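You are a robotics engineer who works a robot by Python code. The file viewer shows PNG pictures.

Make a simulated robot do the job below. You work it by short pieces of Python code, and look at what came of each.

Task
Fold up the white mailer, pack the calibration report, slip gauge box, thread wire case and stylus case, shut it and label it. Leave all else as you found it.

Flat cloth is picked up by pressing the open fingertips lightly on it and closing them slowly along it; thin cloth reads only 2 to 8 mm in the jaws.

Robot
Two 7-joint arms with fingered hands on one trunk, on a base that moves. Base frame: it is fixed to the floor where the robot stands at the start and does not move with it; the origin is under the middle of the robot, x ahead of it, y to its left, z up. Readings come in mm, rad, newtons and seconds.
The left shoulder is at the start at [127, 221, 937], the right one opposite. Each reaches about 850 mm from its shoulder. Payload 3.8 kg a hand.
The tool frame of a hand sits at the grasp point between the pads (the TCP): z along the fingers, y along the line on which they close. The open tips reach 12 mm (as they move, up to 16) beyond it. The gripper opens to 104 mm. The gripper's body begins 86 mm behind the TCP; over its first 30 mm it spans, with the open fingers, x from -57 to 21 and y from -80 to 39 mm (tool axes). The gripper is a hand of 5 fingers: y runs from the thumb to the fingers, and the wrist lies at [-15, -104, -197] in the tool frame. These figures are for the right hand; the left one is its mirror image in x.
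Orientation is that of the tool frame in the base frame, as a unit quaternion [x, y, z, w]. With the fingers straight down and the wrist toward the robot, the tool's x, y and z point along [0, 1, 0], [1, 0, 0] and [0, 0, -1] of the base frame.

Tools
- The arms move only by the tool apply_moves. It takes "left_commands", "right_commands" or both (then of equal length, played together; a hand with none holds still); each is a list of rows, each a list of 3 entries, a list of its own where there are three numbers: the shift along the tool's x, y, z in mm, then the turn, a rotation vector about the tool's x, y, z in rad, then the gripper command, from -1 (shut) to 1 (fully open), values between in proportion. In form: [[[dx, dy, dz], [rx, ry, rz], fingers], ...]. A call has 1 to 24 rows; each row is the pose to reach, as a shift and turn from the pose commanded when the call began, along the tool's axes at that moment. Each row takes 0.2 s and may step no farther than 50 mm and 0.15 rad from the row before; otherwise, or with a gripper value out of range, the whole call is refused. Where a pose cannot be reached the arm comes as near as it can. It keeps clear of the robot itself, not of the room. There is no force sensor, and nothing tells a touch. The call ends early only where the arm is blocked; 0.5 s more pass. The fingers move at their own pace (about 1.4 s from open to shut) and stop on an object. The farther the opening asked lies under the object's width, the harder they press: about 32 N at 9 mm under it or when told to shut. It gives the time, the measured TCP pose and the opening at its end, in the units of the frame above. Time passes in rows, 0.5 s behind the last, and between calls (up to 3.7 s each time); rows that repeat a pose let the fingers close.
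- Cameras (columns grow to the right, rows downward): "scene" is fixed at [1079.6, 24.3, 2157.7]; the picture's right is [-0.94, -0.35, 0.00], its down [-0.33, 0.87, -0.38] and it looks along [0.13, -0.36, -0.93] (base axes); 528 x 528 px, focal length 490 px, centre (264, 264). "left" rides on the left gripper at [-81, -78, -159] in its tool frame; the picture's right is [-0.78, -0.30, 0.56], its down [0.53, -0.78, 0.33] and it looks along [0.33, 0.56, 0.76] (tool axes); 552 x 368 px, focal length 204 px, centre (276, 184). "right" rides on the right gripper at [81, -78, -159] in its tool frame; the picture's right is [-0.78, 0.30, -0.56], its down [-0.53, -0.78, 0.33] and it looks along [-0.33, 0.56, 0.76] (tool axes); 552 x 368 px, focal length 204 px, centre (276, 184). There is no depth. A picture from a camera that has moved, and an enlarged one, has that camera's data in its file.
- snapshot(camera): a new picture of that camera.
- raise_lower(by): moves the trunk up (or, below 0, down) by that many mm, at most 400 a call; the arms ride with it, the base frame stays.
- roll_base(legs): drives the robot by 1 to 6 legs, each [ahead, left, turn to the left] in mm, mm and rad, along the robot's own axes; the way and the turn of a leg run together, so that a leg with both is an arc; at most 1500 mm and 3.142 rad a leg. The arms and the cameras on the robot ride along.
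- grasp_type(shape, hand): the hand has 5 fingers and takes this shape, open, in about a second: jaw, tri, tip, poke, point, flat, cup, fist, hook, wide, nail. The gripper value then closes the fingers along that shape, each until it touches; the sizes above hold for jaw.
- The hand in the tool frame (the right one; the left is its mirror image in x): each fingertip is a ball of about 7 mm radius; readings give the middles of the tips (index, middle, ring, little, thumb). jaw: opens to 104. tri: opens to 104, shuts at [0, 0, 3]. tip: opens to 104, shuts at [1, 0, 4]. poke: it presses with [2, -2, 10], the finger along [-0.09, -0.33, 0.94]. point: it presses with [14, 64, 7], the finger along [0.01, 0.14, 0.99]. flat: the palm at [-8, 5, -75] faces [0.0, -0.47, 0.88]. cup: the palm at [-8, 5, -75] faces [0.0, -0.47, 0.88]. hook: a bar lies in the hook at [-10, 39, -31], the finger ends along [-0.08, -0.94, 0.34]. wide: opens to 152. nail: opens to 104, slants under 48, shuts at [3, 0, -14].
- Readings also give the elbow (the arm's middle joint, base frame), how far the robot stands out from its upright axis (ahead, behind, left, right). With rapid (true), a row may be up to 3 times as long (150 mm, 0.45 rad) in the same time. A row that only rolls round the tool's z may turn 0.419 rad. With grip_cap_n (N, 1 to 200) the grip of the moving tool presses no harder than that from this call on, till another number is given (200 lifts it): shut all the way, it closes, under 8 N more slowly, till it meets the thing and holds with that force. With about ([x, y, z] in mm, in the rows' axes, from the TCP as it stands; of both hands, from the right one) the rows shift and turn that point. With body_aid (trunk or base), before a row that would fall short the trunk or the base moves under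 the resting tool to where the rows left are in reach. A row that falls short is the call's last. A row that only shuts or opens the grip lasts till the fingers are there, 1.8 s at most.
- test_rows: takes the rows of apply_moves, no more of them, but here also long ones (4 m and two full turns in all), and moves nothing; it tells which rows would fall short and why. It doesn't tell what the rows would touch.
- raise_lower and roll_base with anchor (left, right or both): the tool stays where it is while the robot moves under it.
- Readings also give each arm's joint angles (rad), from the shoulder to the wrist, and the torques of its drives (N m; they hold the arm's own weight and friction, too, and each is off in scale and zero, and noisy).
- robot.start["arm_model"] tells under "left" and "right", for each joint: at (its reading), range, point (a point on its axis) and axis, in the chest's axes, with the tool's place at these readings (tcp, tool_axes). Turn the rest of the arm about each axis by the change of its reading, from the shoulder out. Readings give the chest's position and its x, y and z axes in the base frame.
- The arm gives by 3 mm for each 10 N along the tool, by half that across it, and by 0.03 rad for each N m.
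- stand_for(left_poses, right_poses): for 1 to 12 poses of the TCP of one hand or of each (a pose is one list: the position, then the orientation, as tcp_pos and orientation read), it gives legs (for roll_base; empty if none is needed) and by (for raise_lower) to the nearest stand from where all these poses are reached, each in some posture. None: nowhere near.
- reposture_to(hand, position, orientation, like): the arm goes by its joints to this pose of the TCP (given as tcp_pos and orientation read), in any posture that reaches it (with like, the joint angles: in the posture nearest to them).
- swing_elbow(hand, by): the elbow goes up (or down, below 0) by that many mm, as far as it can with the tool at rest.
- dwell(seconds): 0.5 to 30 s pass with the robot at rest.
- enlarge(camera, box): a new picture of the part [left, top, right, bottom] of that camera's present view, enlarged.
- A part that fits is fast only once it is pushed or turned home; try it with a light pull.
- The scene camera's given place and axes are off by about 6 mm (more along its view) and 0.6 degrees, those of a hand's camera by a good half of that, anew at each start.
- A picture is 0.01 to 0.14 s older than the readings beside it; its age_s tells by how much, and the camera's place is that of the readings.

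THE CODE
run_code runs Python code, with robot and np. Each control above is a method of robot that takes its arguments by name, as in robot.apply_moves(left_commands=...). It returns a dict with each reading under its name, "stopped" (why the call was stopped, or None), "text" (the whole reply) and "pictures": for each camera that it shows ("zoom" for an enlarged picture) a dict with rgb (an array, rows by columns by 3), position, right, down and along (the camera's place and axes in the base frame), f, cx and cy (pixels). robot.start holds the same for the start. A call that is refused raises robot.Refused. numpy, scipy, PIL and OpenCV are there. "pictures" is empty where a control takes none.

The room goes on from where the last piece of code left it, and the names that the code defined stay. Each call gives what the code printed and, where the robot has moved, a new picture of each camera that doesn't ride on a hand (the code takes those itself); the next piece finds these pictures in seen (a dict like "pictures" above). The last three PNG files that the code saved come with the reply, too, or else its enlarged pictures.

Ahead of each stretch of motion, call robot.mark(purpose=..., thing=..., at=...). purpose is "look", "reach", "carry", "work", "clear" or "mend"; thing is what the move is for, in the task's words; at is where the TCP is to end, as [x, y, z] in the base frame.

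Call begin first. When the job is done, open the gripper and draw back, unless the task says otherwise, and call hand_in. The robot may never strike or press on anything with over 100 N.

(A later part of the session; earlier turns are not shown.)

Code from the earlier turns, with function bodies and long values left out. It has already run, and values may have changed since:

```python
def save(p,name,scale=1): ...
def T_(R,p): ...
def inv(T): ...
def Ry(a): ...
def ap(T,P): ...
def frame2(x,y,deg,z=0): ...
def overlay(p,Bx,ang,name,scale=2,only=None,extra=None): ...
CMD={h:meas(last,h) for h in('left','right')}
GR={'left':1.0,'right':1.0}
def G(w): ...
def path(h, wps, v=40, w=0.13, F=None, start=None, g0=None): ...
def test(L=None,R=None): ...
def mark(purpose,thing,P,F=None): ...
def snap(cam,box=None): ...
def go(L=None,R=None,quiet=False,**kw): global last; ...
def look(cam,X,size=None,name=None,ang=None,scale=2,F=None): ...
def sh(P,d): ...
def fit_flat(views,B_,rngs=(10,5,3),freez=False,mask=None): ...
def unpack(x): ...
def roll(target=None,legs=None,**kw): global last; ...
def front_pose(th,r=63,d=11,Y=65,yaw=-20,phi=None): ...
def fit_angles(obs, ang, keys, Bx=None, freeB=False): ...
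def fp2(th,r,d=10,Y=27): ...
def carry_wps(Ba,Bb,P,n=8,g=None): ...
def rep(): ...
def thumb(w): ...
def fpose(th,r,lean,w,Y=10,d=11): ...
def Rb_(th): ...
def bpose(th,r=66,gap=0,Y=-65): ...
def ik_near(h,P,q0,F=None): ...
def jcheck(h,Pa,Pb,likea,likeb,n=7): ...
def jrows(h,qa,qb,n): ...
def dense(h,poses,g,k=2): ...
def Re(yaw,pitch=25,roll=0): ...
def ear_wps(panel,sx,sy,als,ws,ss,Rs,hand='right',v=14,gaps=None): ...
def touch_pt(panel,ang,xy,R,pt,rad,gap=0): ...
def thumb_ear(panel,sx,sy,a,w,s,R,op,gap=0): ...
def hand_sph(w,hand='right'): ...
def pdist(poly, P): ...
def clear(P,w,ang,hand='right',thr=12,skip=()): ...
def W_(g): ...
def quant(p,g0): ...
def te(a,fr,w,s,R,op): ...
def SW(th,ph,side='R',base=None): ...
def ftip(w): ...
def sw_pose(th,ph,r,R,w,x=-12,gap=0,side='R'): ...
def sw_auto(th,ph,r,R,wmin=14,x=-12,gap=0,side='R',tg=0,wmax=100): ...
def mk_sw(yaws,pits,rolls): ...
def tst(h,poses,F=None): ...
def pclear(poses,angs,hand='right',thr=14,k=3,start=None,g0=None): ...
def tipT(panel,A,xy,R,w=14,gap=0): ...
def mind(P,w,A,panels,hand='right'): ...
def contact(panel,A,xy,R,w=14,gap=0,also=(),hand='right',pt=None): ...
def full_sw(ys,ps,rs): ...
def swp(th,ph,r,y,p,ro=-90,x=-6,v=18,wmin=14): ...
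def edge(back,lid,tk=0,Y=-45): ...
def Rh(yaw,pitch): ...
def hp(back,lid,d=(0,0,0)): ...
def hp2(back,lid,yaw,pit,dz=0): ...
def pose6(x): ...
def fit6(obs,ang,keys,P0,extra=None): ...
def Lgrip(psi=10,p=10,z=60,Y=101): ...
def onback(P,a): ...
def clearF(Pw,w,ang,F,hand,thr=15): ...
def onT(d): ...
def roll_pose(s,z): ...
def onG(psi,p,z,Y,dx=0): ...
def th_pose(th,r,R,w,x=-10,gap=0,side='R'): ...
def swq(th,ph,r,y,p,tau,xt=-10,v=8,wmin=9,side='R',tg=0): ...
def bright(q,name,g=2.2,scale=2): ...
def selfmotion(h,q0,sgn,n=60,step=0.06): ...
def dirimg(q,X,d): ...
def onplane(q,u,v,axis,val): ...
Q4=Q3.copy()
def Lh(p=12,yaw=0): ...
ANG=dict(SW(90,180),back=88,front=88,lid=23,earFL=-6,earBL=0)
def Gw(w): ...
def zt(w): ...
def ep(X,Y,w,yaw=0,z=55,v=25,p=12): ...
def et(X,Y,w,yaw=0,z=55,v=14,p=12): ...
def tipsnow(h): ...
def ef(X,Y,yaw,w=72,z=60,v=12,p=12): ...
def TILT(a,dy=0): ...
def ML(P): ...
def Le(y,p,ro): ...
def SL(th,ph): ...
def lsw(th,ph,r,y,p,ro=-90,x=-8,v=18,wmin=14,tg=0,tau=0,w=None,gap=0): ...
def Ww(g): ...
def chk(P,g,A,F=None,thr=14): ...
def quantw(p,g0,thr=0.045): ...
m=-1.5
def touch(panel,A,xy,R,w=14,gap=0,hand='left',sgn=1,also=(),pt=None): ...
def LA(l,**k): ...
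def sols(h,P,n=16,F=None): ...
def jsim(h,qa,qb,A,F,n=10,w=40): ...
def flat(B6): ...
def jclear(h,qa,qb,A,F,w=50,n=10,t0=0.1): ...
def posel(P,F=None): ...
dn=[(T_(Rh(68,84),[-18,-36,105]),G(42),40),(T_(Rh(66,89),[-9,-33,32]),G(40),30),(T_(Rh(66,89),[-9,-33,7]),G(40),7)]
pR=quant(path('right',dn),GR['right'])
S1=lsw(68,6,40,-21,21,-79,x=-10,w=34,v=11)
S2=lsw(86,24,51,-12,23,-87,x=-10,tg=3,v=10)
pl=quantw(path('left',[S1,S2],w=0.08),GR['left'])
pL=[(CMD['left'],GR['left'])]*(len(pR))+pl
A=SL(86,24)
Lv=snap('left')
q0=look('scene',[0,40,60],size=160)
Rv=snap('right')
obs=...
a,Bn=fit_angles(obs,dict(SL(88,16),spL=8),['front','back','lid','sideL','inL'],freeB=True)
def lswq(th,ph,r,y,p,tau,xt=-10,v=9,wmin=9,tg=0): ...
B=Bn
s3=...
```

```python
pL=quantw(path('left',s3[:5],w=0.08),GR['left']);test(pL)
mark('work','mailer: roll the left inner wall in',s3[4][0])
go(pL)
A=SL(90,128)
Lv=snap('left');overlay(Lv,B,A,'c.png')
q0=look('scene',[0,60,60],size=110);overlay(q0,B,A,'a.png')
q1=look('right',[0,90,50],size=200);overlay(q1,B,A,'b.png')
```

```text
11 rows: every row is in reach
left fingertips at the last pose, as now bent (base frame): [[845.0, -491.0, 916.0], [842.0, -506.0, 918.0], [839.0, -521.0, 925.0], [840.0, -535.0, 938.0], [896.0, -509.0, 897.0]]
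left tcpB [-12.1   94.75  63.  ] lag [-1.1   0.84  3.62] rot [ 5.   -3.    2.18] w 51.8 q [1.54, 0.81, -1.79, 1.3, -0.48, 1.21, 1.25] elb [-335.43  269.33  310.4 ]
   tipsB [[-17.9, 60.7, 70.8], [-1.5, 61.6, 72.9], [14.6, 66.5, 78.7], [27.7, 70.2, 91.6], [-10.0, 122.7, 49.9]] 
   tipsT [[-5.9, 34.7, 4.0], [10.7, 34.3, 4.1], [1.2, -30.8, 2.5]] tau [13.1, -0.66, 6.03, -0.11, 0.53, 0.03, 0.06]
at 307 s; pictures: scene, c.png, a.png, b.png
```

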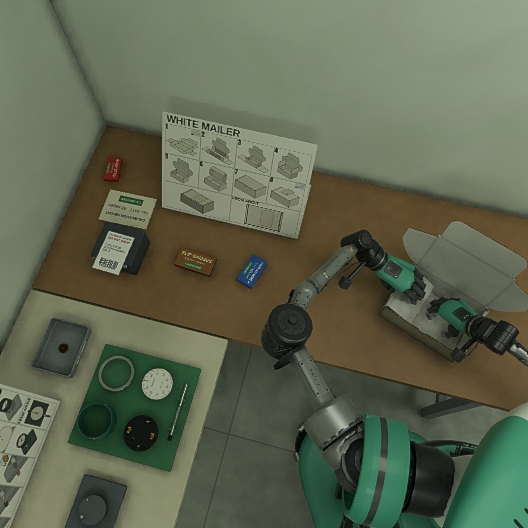

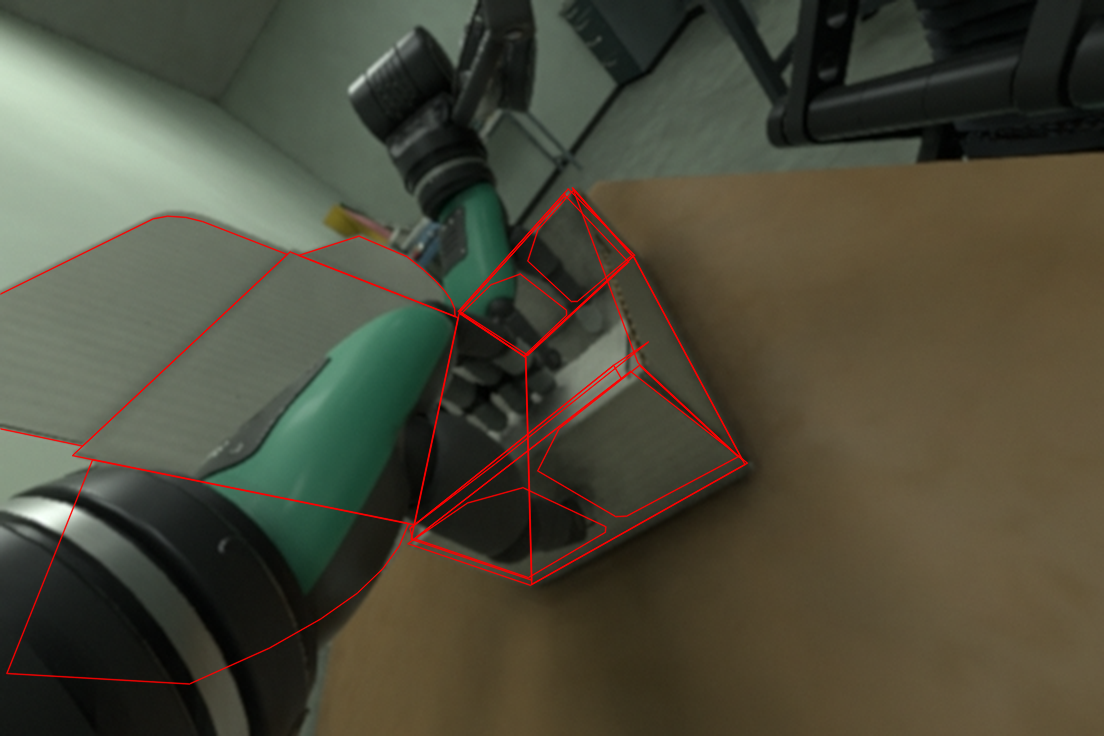

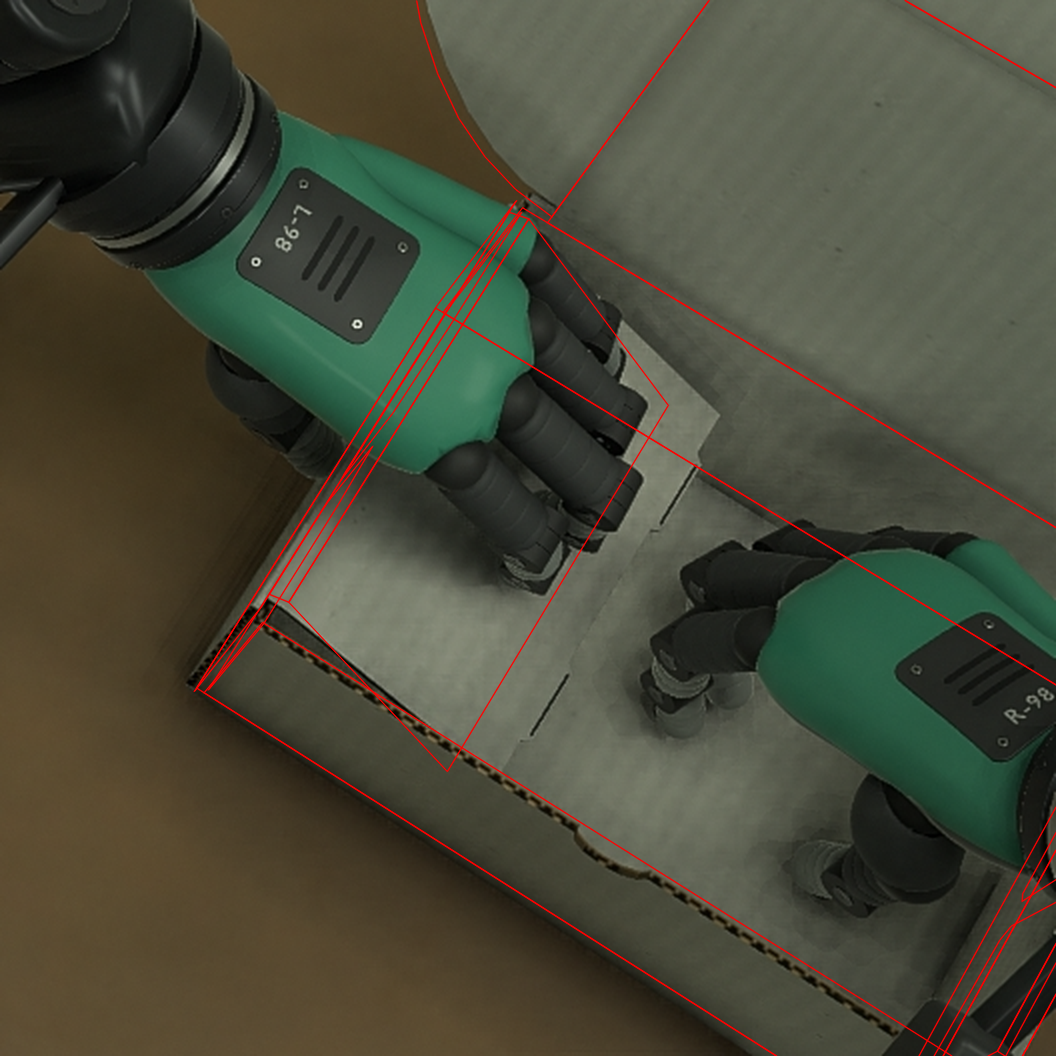

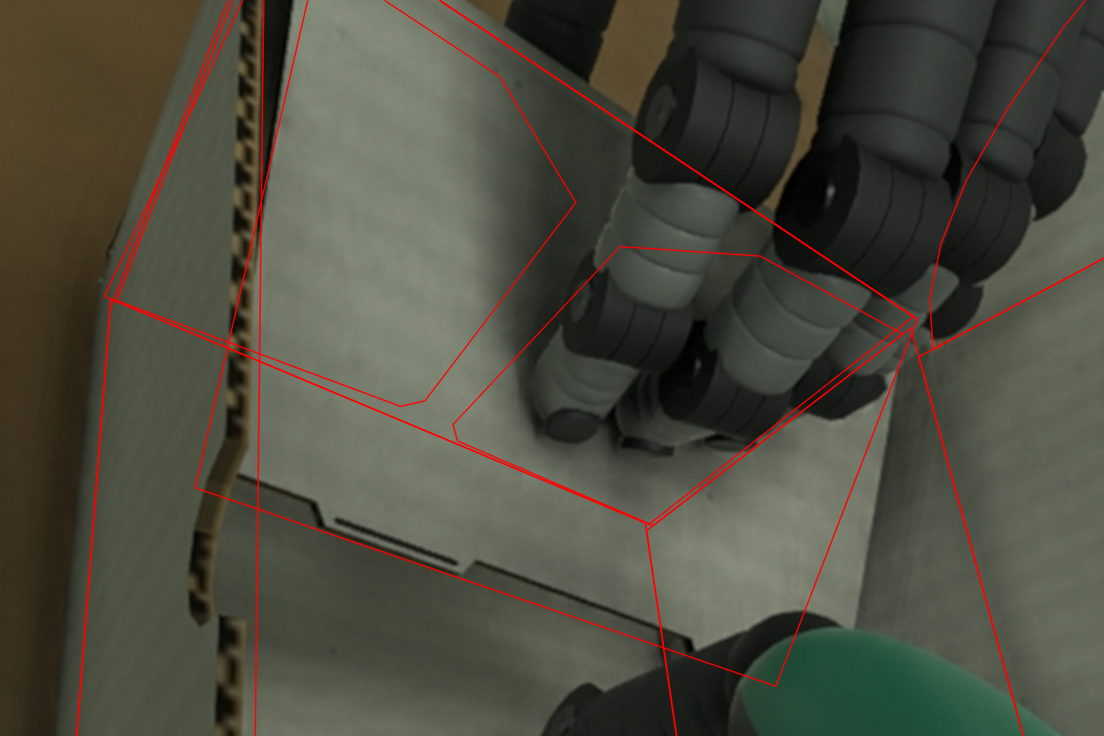

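```python
R24=ML(T_(Ry(-24)@Re(0,80,-90),[0,0,0]))[:3,:3];print(R24.round(2),ML(Q4)[:3].round(2))
s5=[lswq(90,148,53,-1,75,15,xt=-11,tg=-1),lswq(90,167,60,0,79,21,xt=-10,tg=-1),(T_(R24,[-10,110,24]),-1.0,7,90,180)]
for s in s5: chk(s[0],s[1],SL(s[3],s[4]),thr=8)
pL=quantw(path('left',s5,w=0.06),GR['left']);pL+=[(pL[-1][0],-1.0)]*3;test(pL)
print([round(Ww(g)) for P,g in pL])
```

```text
[[ 0.91 -0.07  0.4 ]
 [ 0.   -0.98 -0.17]
 [ 0.41  0.16 -0.9 ]] [[  0.91  -0.06   0.4   -9.28]
 [  0.01  -0.98  -0.17 112.04]
 [  0.41   0.16  -0.9    4.94]]
[-13.  96.  44.] w 41 wrist [-44. 248. 205.] cam [-128.  211.  151.] ['earFL:th0 1', 'sideL:th0 -2', 'inL:idx0 -0', 'bench:th0 25']
[-13. 103.  28.] w 27 wrist [-61. 243. 196.] cam [-139.  210.  131.] ['earFL:th0 1', 'sideL:th0 -2', 'inL:idx0 0', 'bench:th0 13']
[-10. 110.  24.] w 0 wrist [-68. 247. 191.] cam [-142.  214.  122.] ['earBL:lit0 -4', 'earFL:th0 -5', 'sideL:th0 -8', 'spL:idx3 0', 'inL:lit0 -9', 'bench:th0 11']
10 rows: every row is in reach
left fingertips at the last pose, as now bent (base frame): [[854.0, -492.0, 875.0], [851.0, -508.0, 881.0], [851.0, -521.0, 891.0], [849.0, -531.0, 909.0], [914.0, -518.0, 868.0]]
[49, 44, 44, 36, 30, 19, 0, 0, 0, 0]
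at 307 s; pictures: scene
```

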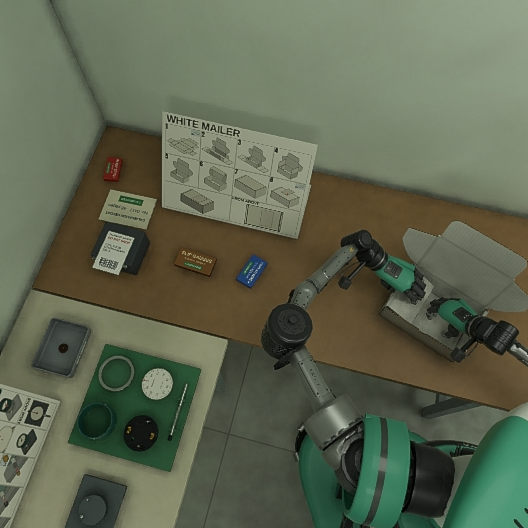

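```python
s5[2]=(T_(R24,[-10,110,26]),-1.0,7,90,180)
pL=quantw(path('left',s5,w=0.05),GR['left']);pL+=[(pL[-1][0],-1.0)]*4
mark('work','mailer: press the left inner wall home',s5[-1][0])
go(pL,grip_cap_n=14)
A=SL(90,180)
q0=look('scene',[0,70,50],size=100);save(q0,'a.png',2)
q1=look('right',[0,105,20],size=150);bright(q1,'b.png',2.4)
q2=look('left',[-50,110,70],size=150);bright(q2,'c.png',1.8)
```

```text
left tcpB [-11.39 109.66  28.7 ] lag [-1.39 -0.34  2.7 ] rot [ 3.5  -3.08 -5.81] w 26.0 q [1.54, 0.94, -1.84, 1.53, -0.64, 0.9, 1.08] elb [-368.35  284.    313.1 ]
   tipsB [[-17.1, 88.6, 26.9], [-1.3, 90.0, 33.5], [13.4, 91.8, 41.8], [20.6, 93.2, 59.8], [-10.6, 124.3, 24.1]] 
   tipsT [[-5.8, 20.9, 3.0], [11.3, 19.3, 3.1], [-1.3, -15.2, 1.9]] tau [13.81, 1.0, 7.72, -2.66, 0.33, -0.85, -0.02]
at 310 s; pictures: scene, a.png, b.png, c.png
```

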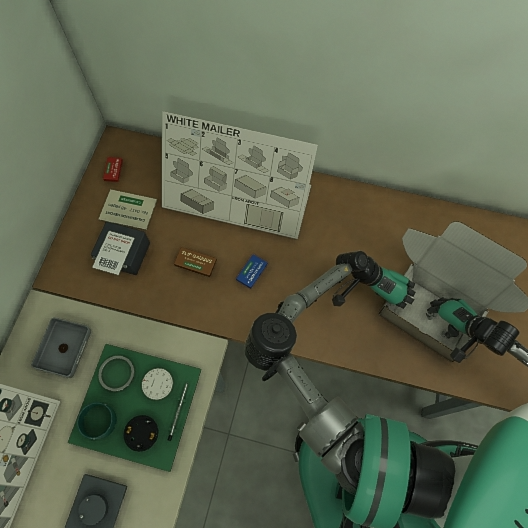

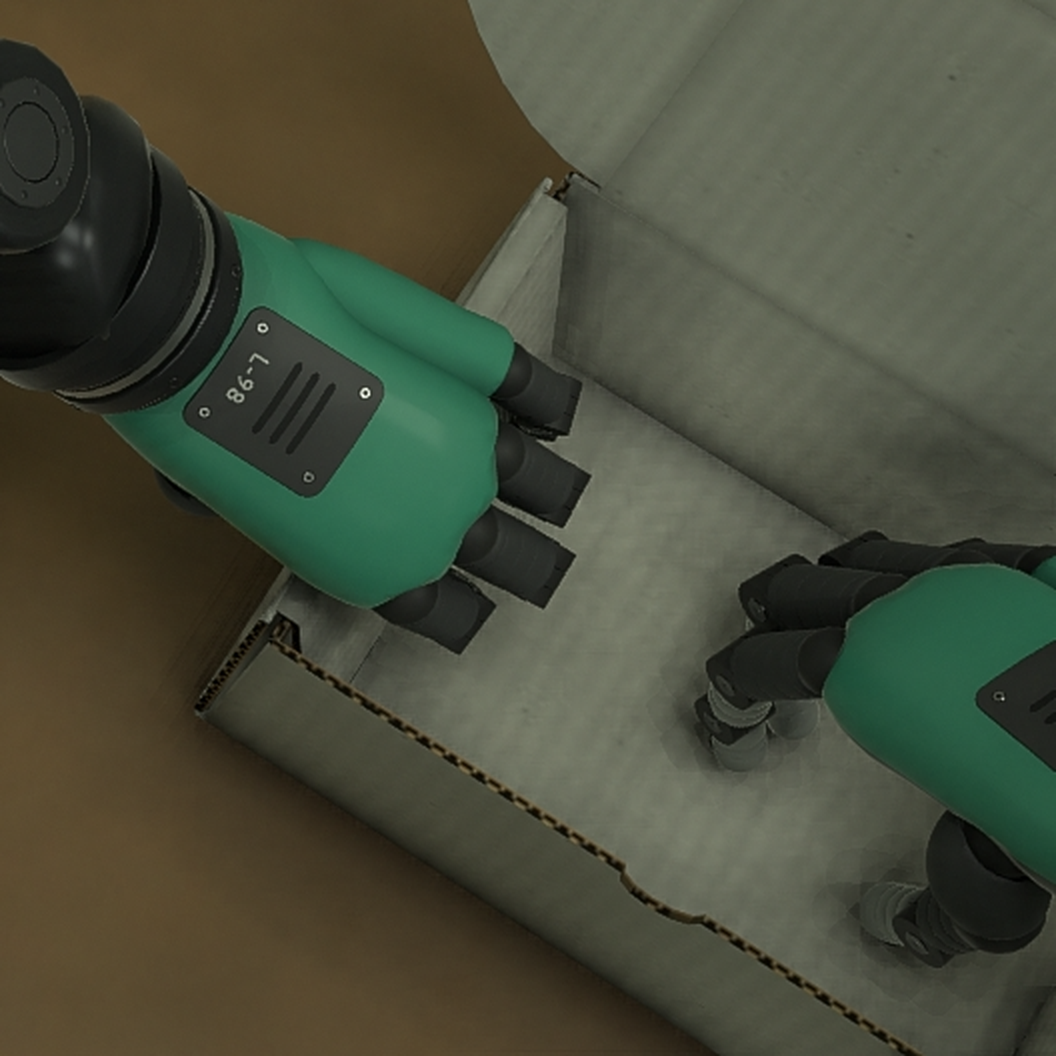

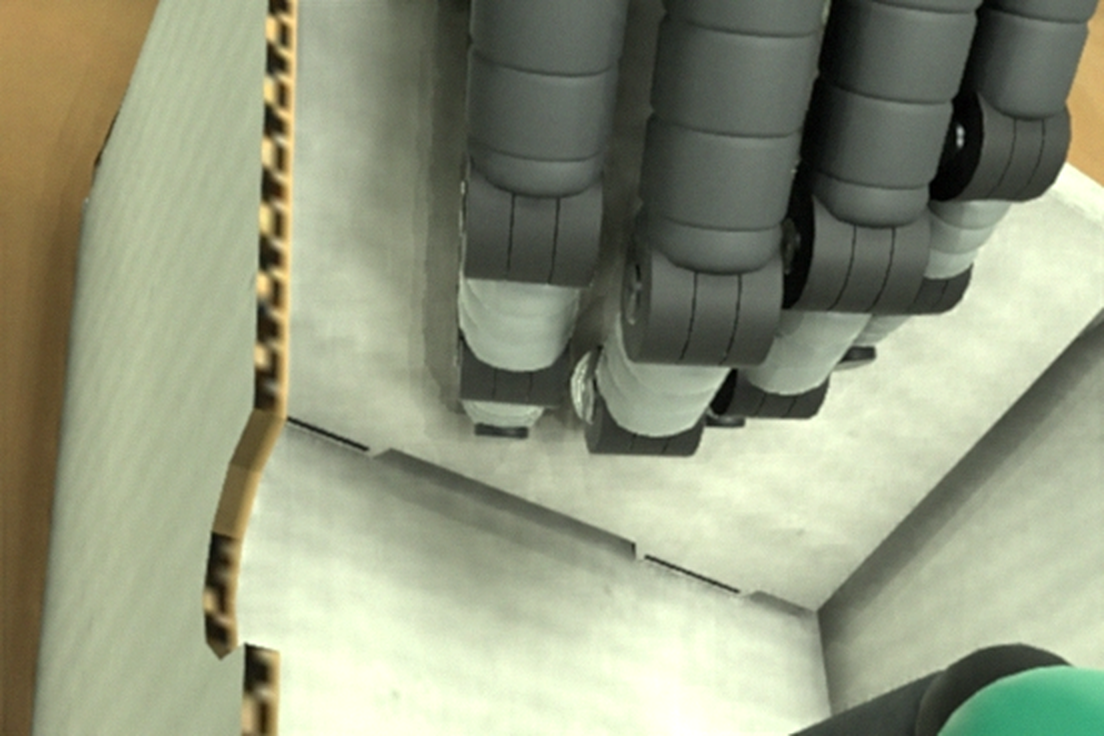

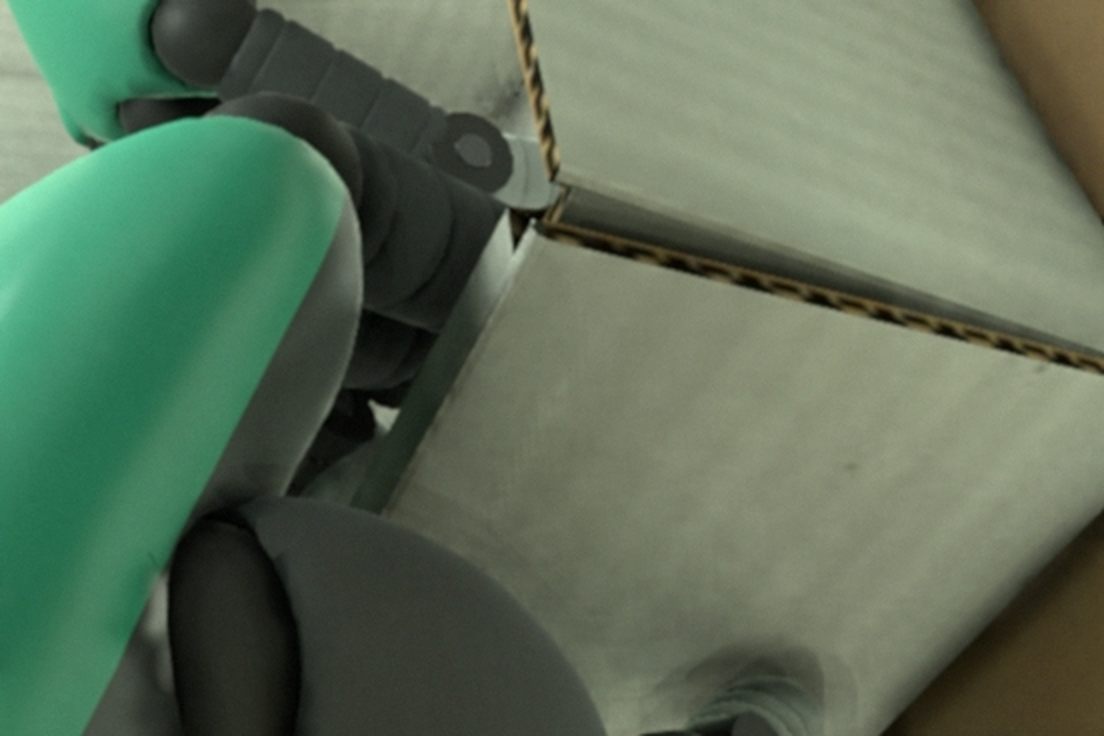

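```python
print(tipsnow('left'))
go([(CMD['left'],-1.0)]*4,grip_cap_n=200)
print(tipsnow('left'))
q1=look('right',[0,105,20],size=150);bright(q1,'b.png',2.4)
q2=look('left',[-50,110,70],size=150);bright(q2,'c.png',1.8)
```

```text
[[ -6.07  19.45   1.8 ]
 [ 10.73  18.78   1.49]
 [ 27.5   16.39  -0.24]
 [ 41.47  18.97 -13.47]
 [ -1.55 -15.19  -0.04]]
left tcpB [-11.39 114.2   27.6 ] lag [-1.39  4.2   1.6 ] rot [10.51 -1.9   1.31] w 13.6 q [1.54, 0.94, -1.84, 1.52, -0.64, 0.9, 1.07] elb [-376.16  285.97  314.7 ]
   tipsB [[-15.1, 103.1, 25.5], [-1.1, 103.3, 32.1], [12.2, 101.2, 40.9], [20.6, 103.2, 58.1], [-10.0, 121.9, 25.7]] 
   tipsT [[-4.2, 10.9, 2.2], [11.3, 10.7, 1.9], [0.5, -8.0, 1.0]] tau [13.69, -2.06, 8.65, 1.41, 1.49, -0.24, 0.11]
[[ -5.18  11.03   0.71]
 [ 10.74  10.66   0.06]
 [ 27.03  12.79  -2.2 ]
 [ 41.73  13.51 -13.21]
 [ -0.07  -7.99  -0.33]]
at 311 s; pictures: scene, b.png, c.png
```

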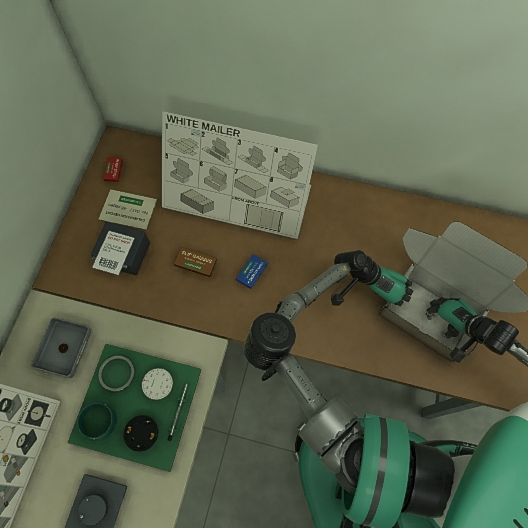

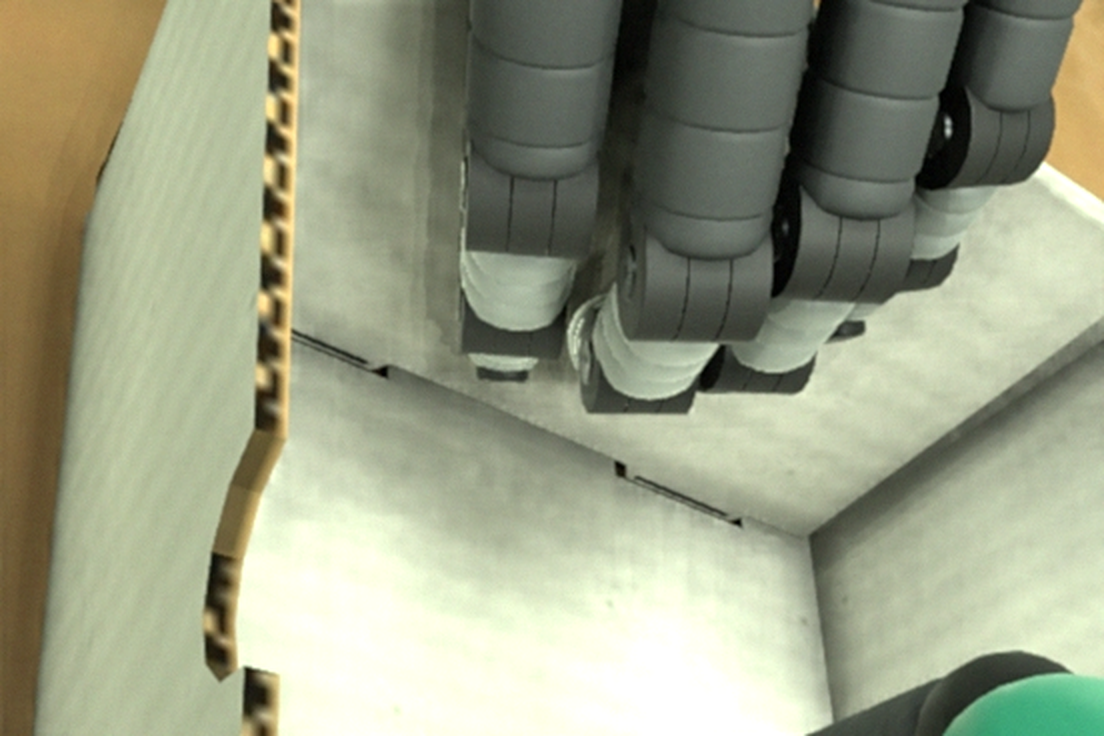

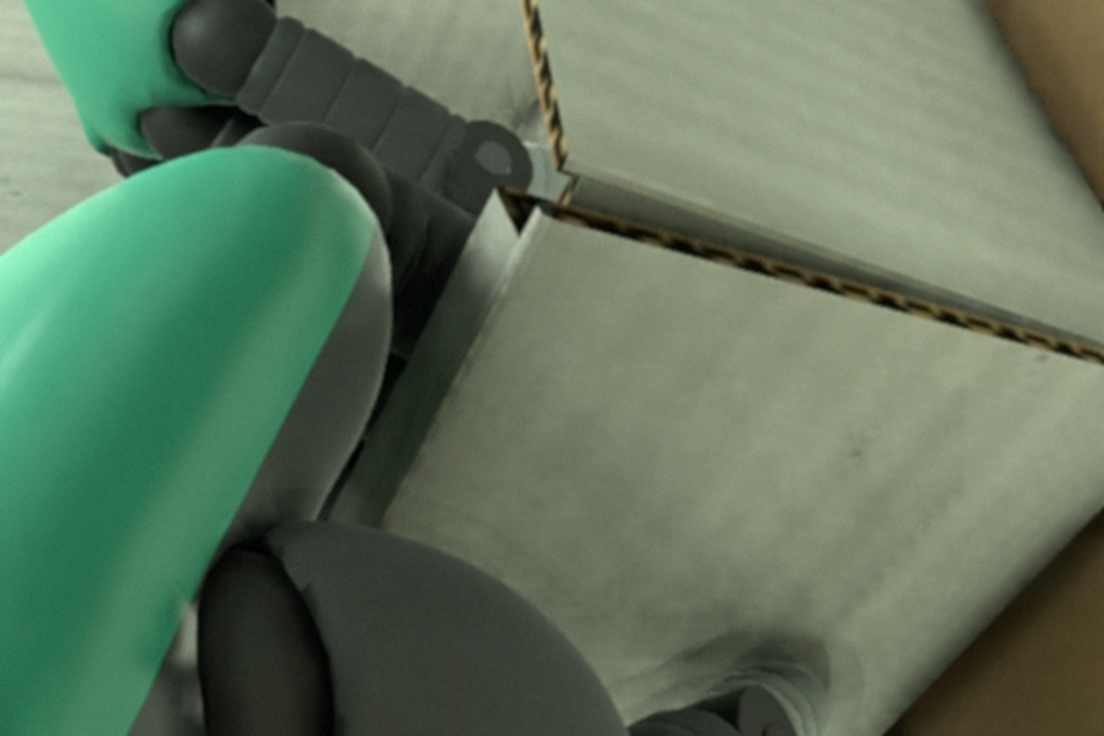

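```python
QA=T_(R24,[-10,114,27]);QB=T_(R24,[-10,115.5,17]);QC=T_(R24,[-10,116.5,7])
pL=[(B@QA,-1.0)]+path('left',[(QB,-1,4),(QC,-1,2.5)],start=B@QA);test(pL)
mark('work','mailer: press the left tabs into their slots',QC)
go(pL,grip_cap_n=8)
q1=look('right',[0,105,10],size=110);bright(q1,'b.png',2.4)
q2=look('left',[-50,110,70],size=150);bright(q2,'c.png',1.8)
```

```text
8 rows: every row is in reach
left fingertips at the last pose, as now bent (base frame): [[883.0, -502.0, 856.0], [879.0, -516.0, 863.0], [874.0, -528.0, 872.0], [873.0, -537.0, 888.0], [900.0, -511.0, 856.0]]
left tcpB [-12.43 114.66  18.5 ] lag [-2.43 -1.84 11.5 ] rot [ 4.12 -1.4  -2.96] w 11.6 q [1.52, 0.93, -1.83, 1.48, -0.63, 0.91, 1.04] elb [-369.15  284.32  308.6 ]
   tipsB [[-18.0, 101.9, 15.0], [-1.5, 102.5, 21.4], [10.8, 101.5, 31.0], [19.5, 103.8, 49.1], [-9.9, 123.0, 15.7]] 
   tipsT [[-6.5, 12.4, 3.1], [11.2, 11.6, 3.8], [1.1, -8.8, 2.1]] tau [6.79, 0.66, 1.13, -2.78, -1.25, -1.02, -0.17]
at 314 s; pictures: scene, b.png, c.png
```

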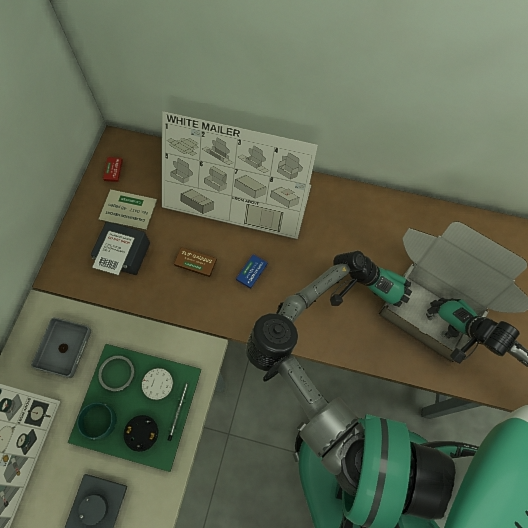

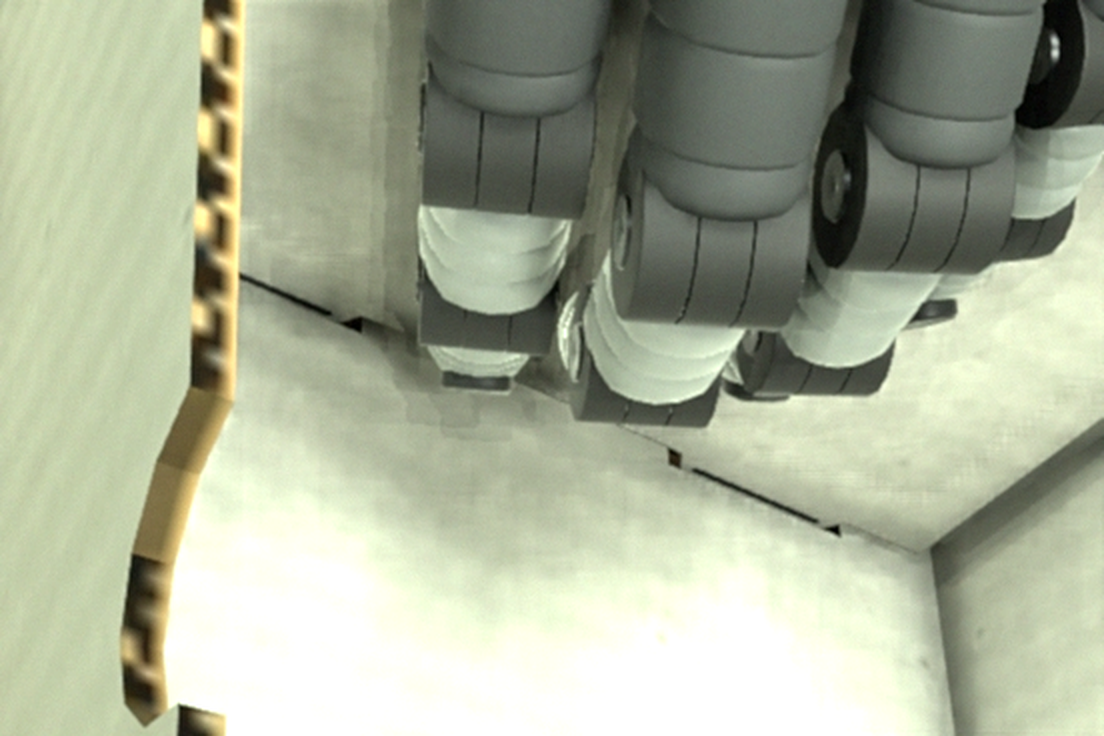

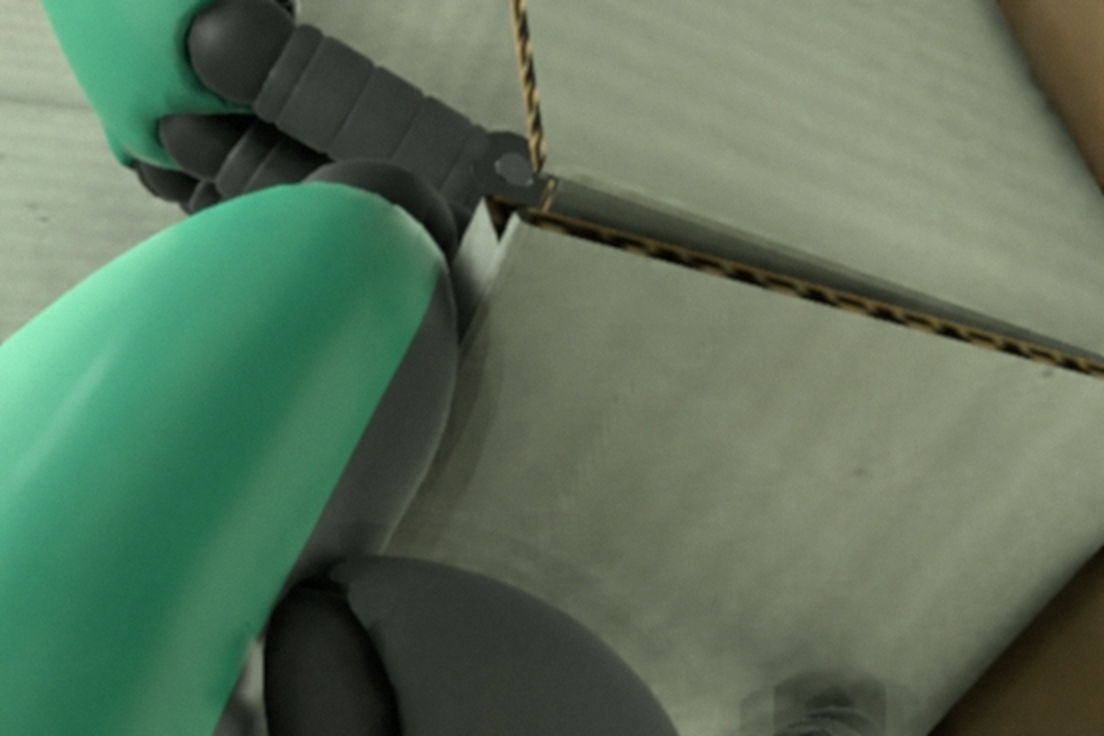

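```python
QD=T_(R24,[-10,117,2])
go(path('left',[(QD,-1,2)]))
q1=look('right',[0,105,10],size=110);bright(q1,'b.png',2.4)
q2=look('left',[-50,110,70],size=150);bright(q2,'c.png',1.8)
```

```text
left tcpB [-10.95 115.34  17.5 ] lag [-0.95 -1.66 15.5 ] rot [ 2.1   2.96 -2.14] w 11.0 q [1.51, 0.92, -1.83, 1.48, -0.63, 0.91, 1.04] elb [-366.61  278.66  310.1 ]
   tipsB [[-16.6, 102.6, 14.0], [-0.0, 103.2, 20.4], [13.5, 101.9, 30.7], [21.2, 104.5, 47.9], [-8.6, 122.9, 15.1]] 
   tipsT [[-6.5, 12.4, 3.1], [11.2, 11.6, 3.8], [1.2, -8.0, 1.8]] tau [2.98, 0.22, -1.35, -3.73, -1.95, -1.2, -0.3]
at 315 s; pictures: scene, b.png, c.png
```

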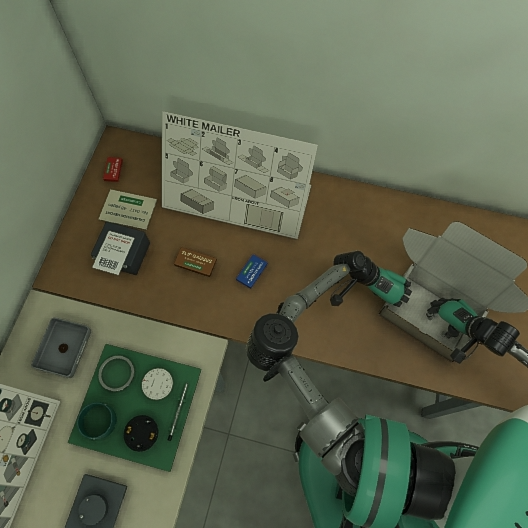

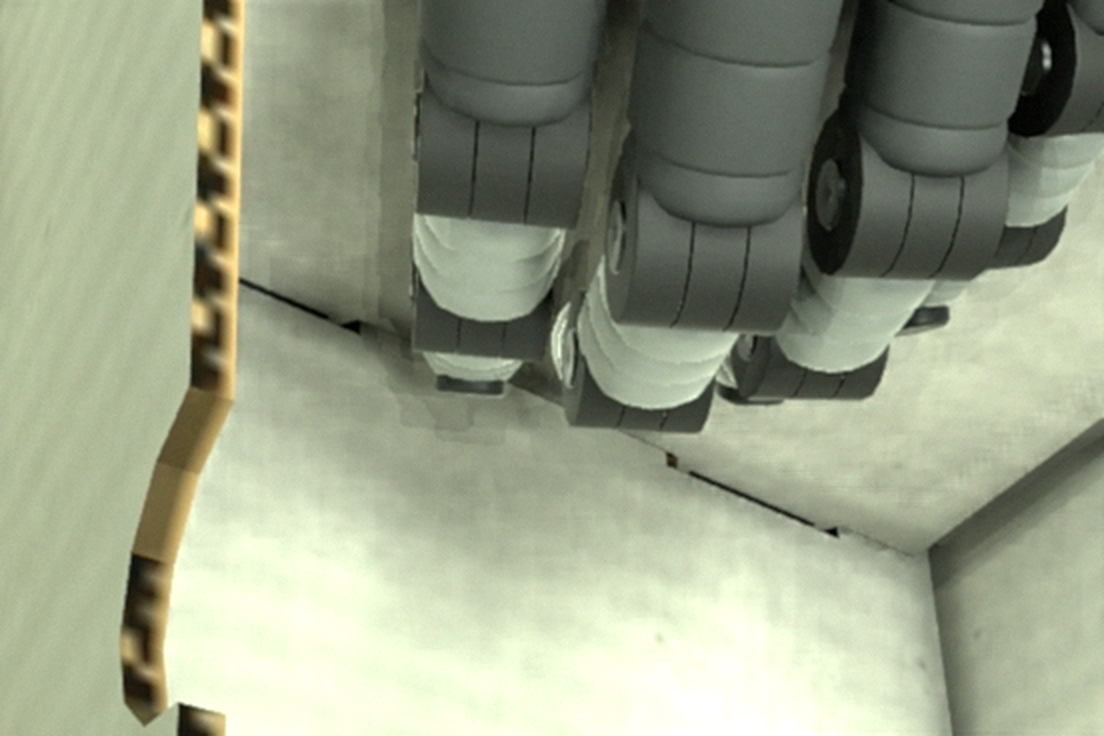

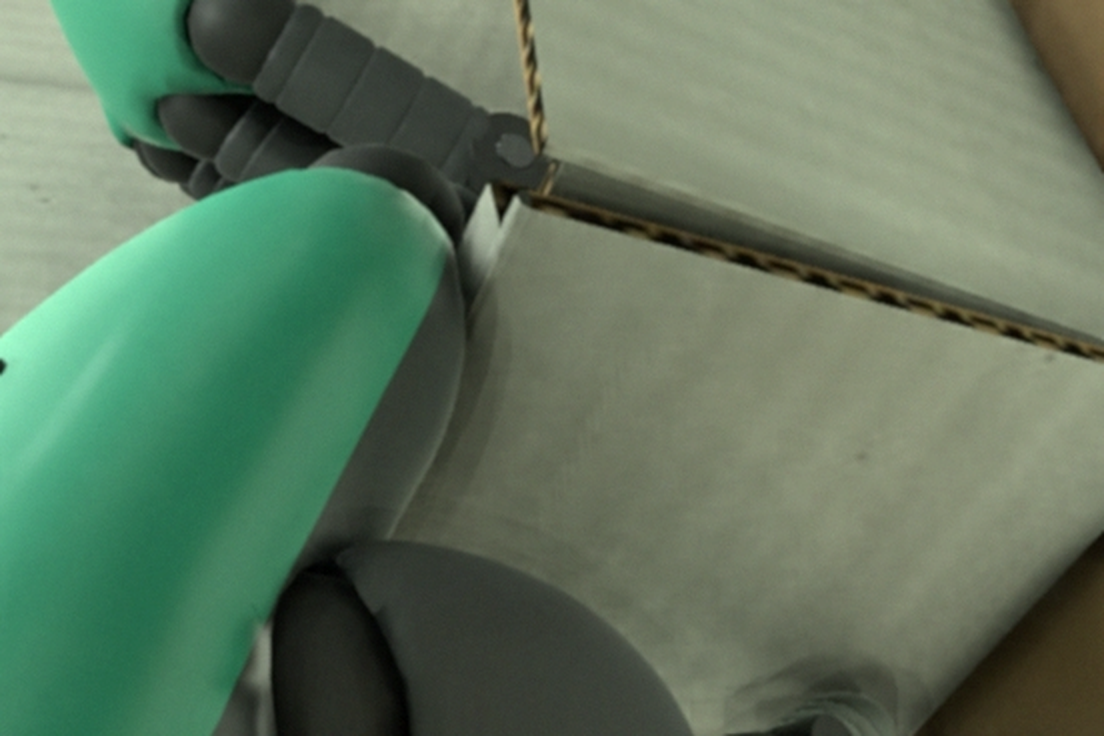

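```python
q1=look('right',[38,106,4],size=40);bright(q1,'a.png',2.4)
q2=look('right',[-33,106,4],size=40);bright(q2,'b.png',2.4)
q3=look('left',[-69,111,85],size=60);bright(q3,'c.png',2.0)
print(ap(inv(B),q1['position']))
```

```text
[-118.96  -73.05  173.92]
at 315 s; pictures: a.png, b.png, c.png
```

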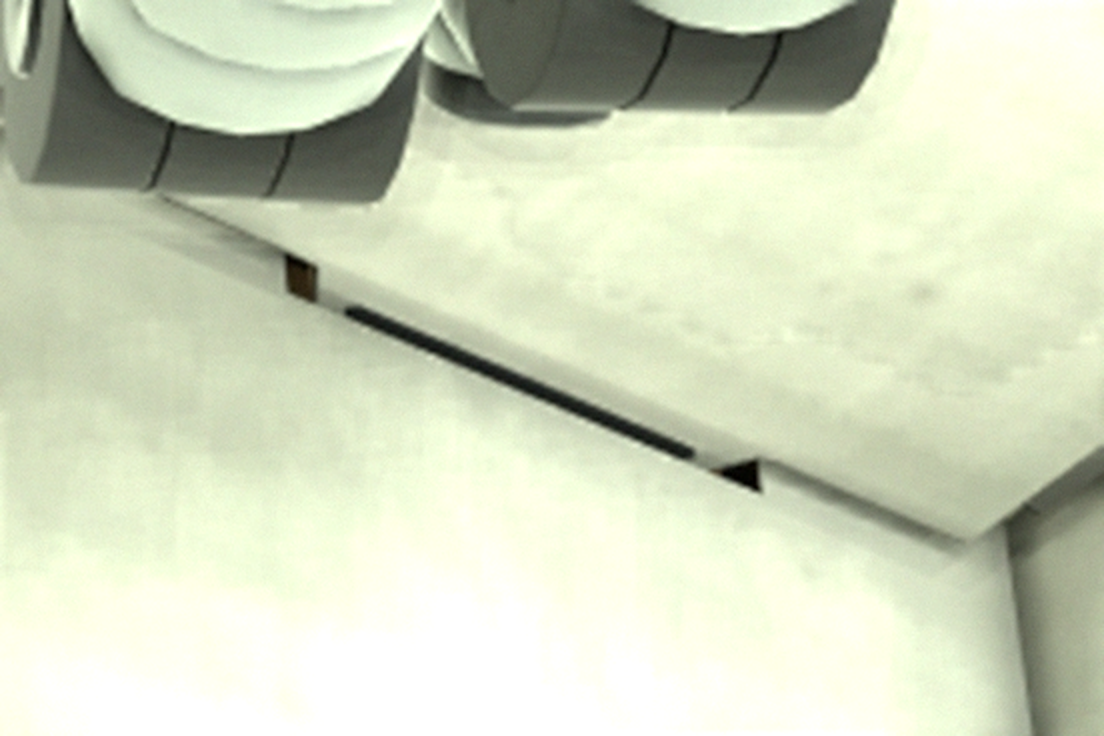

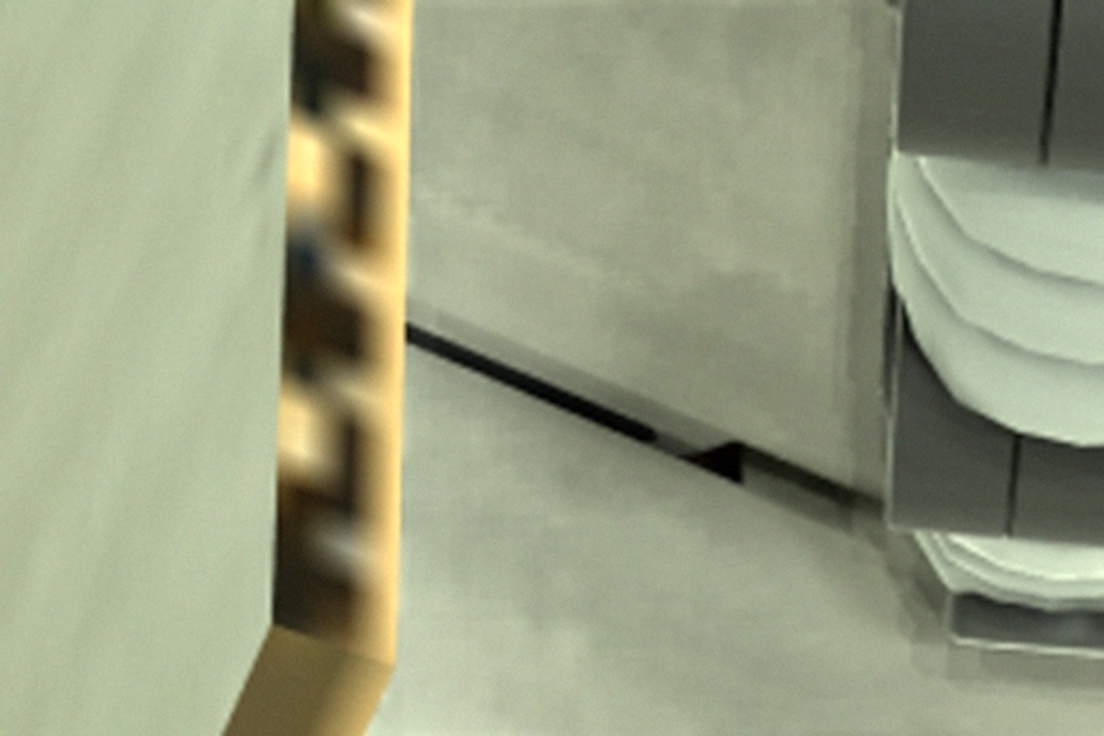

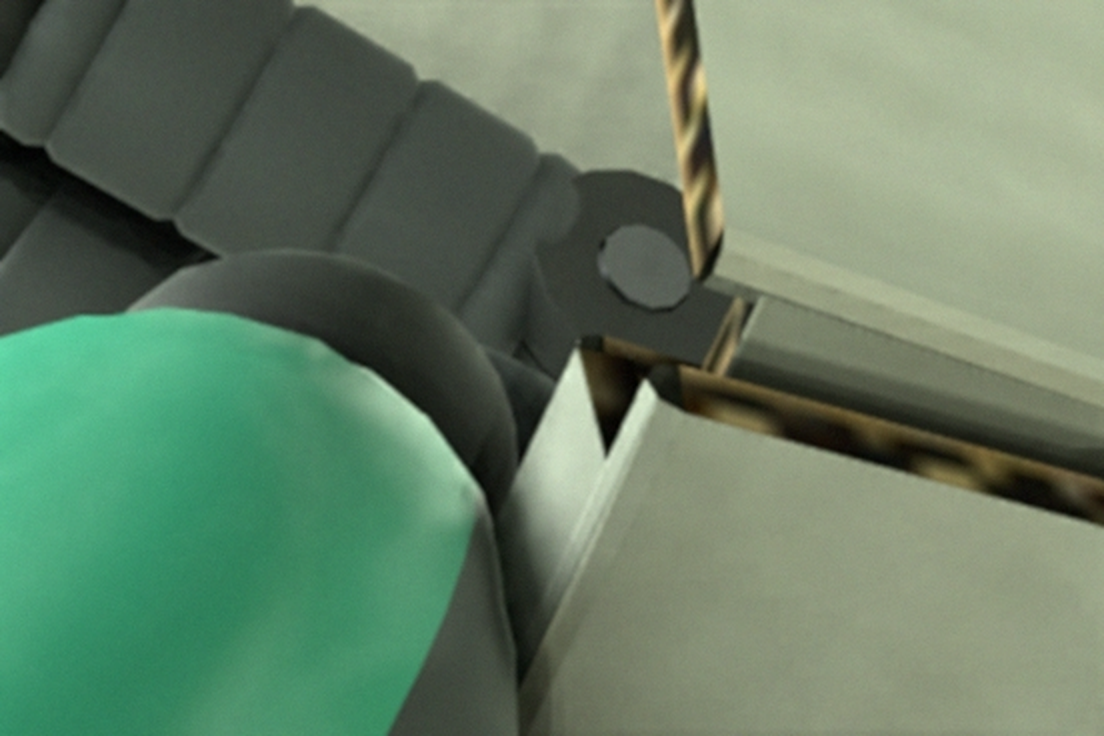

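```python
go([(CMD['left'],-1.0)]*4,grip_cap_n=200)
q1=look('right',[38,106,4],size=40);bright(q1,'a.png',2.4)
q2=look('right',[-33,106,4],size=40);bright(q2,'b.png',2.4)
q3=look('left',[-69,111,85],size=60);bright(q3,'c.png',2.0)
```

```text
left tcpB [ -9.86 113.44  18.9 ] lag [ 0.14 -3.56 16.9 ] rot [ 7.77 -2.18  0.75] w 7.9 q [1.52, 0.93, -1.83, 1.48, -0.64, 0.9, 1.05] elb [-369.25  280.58  309.1 ]
   tipsB [[-17.7, 101.8, 14.2], [-0.3, 101.8, 21.1], [14.1, 100.5, 31.8], [22.1, 102.6, 49.4], [-8.1, 119.5, 17.2]] 
   tipsT [[-9.0, 11.3, 3.0], [9.7, 11.1, 3.8], [0.9, -6.3, 1.2]] tau [2.94, 0.9, -1.64, -3.2, -1.81, -0.8, -0.21]
at 316 s; pictures: scene, a.png, b.png, c.png
```

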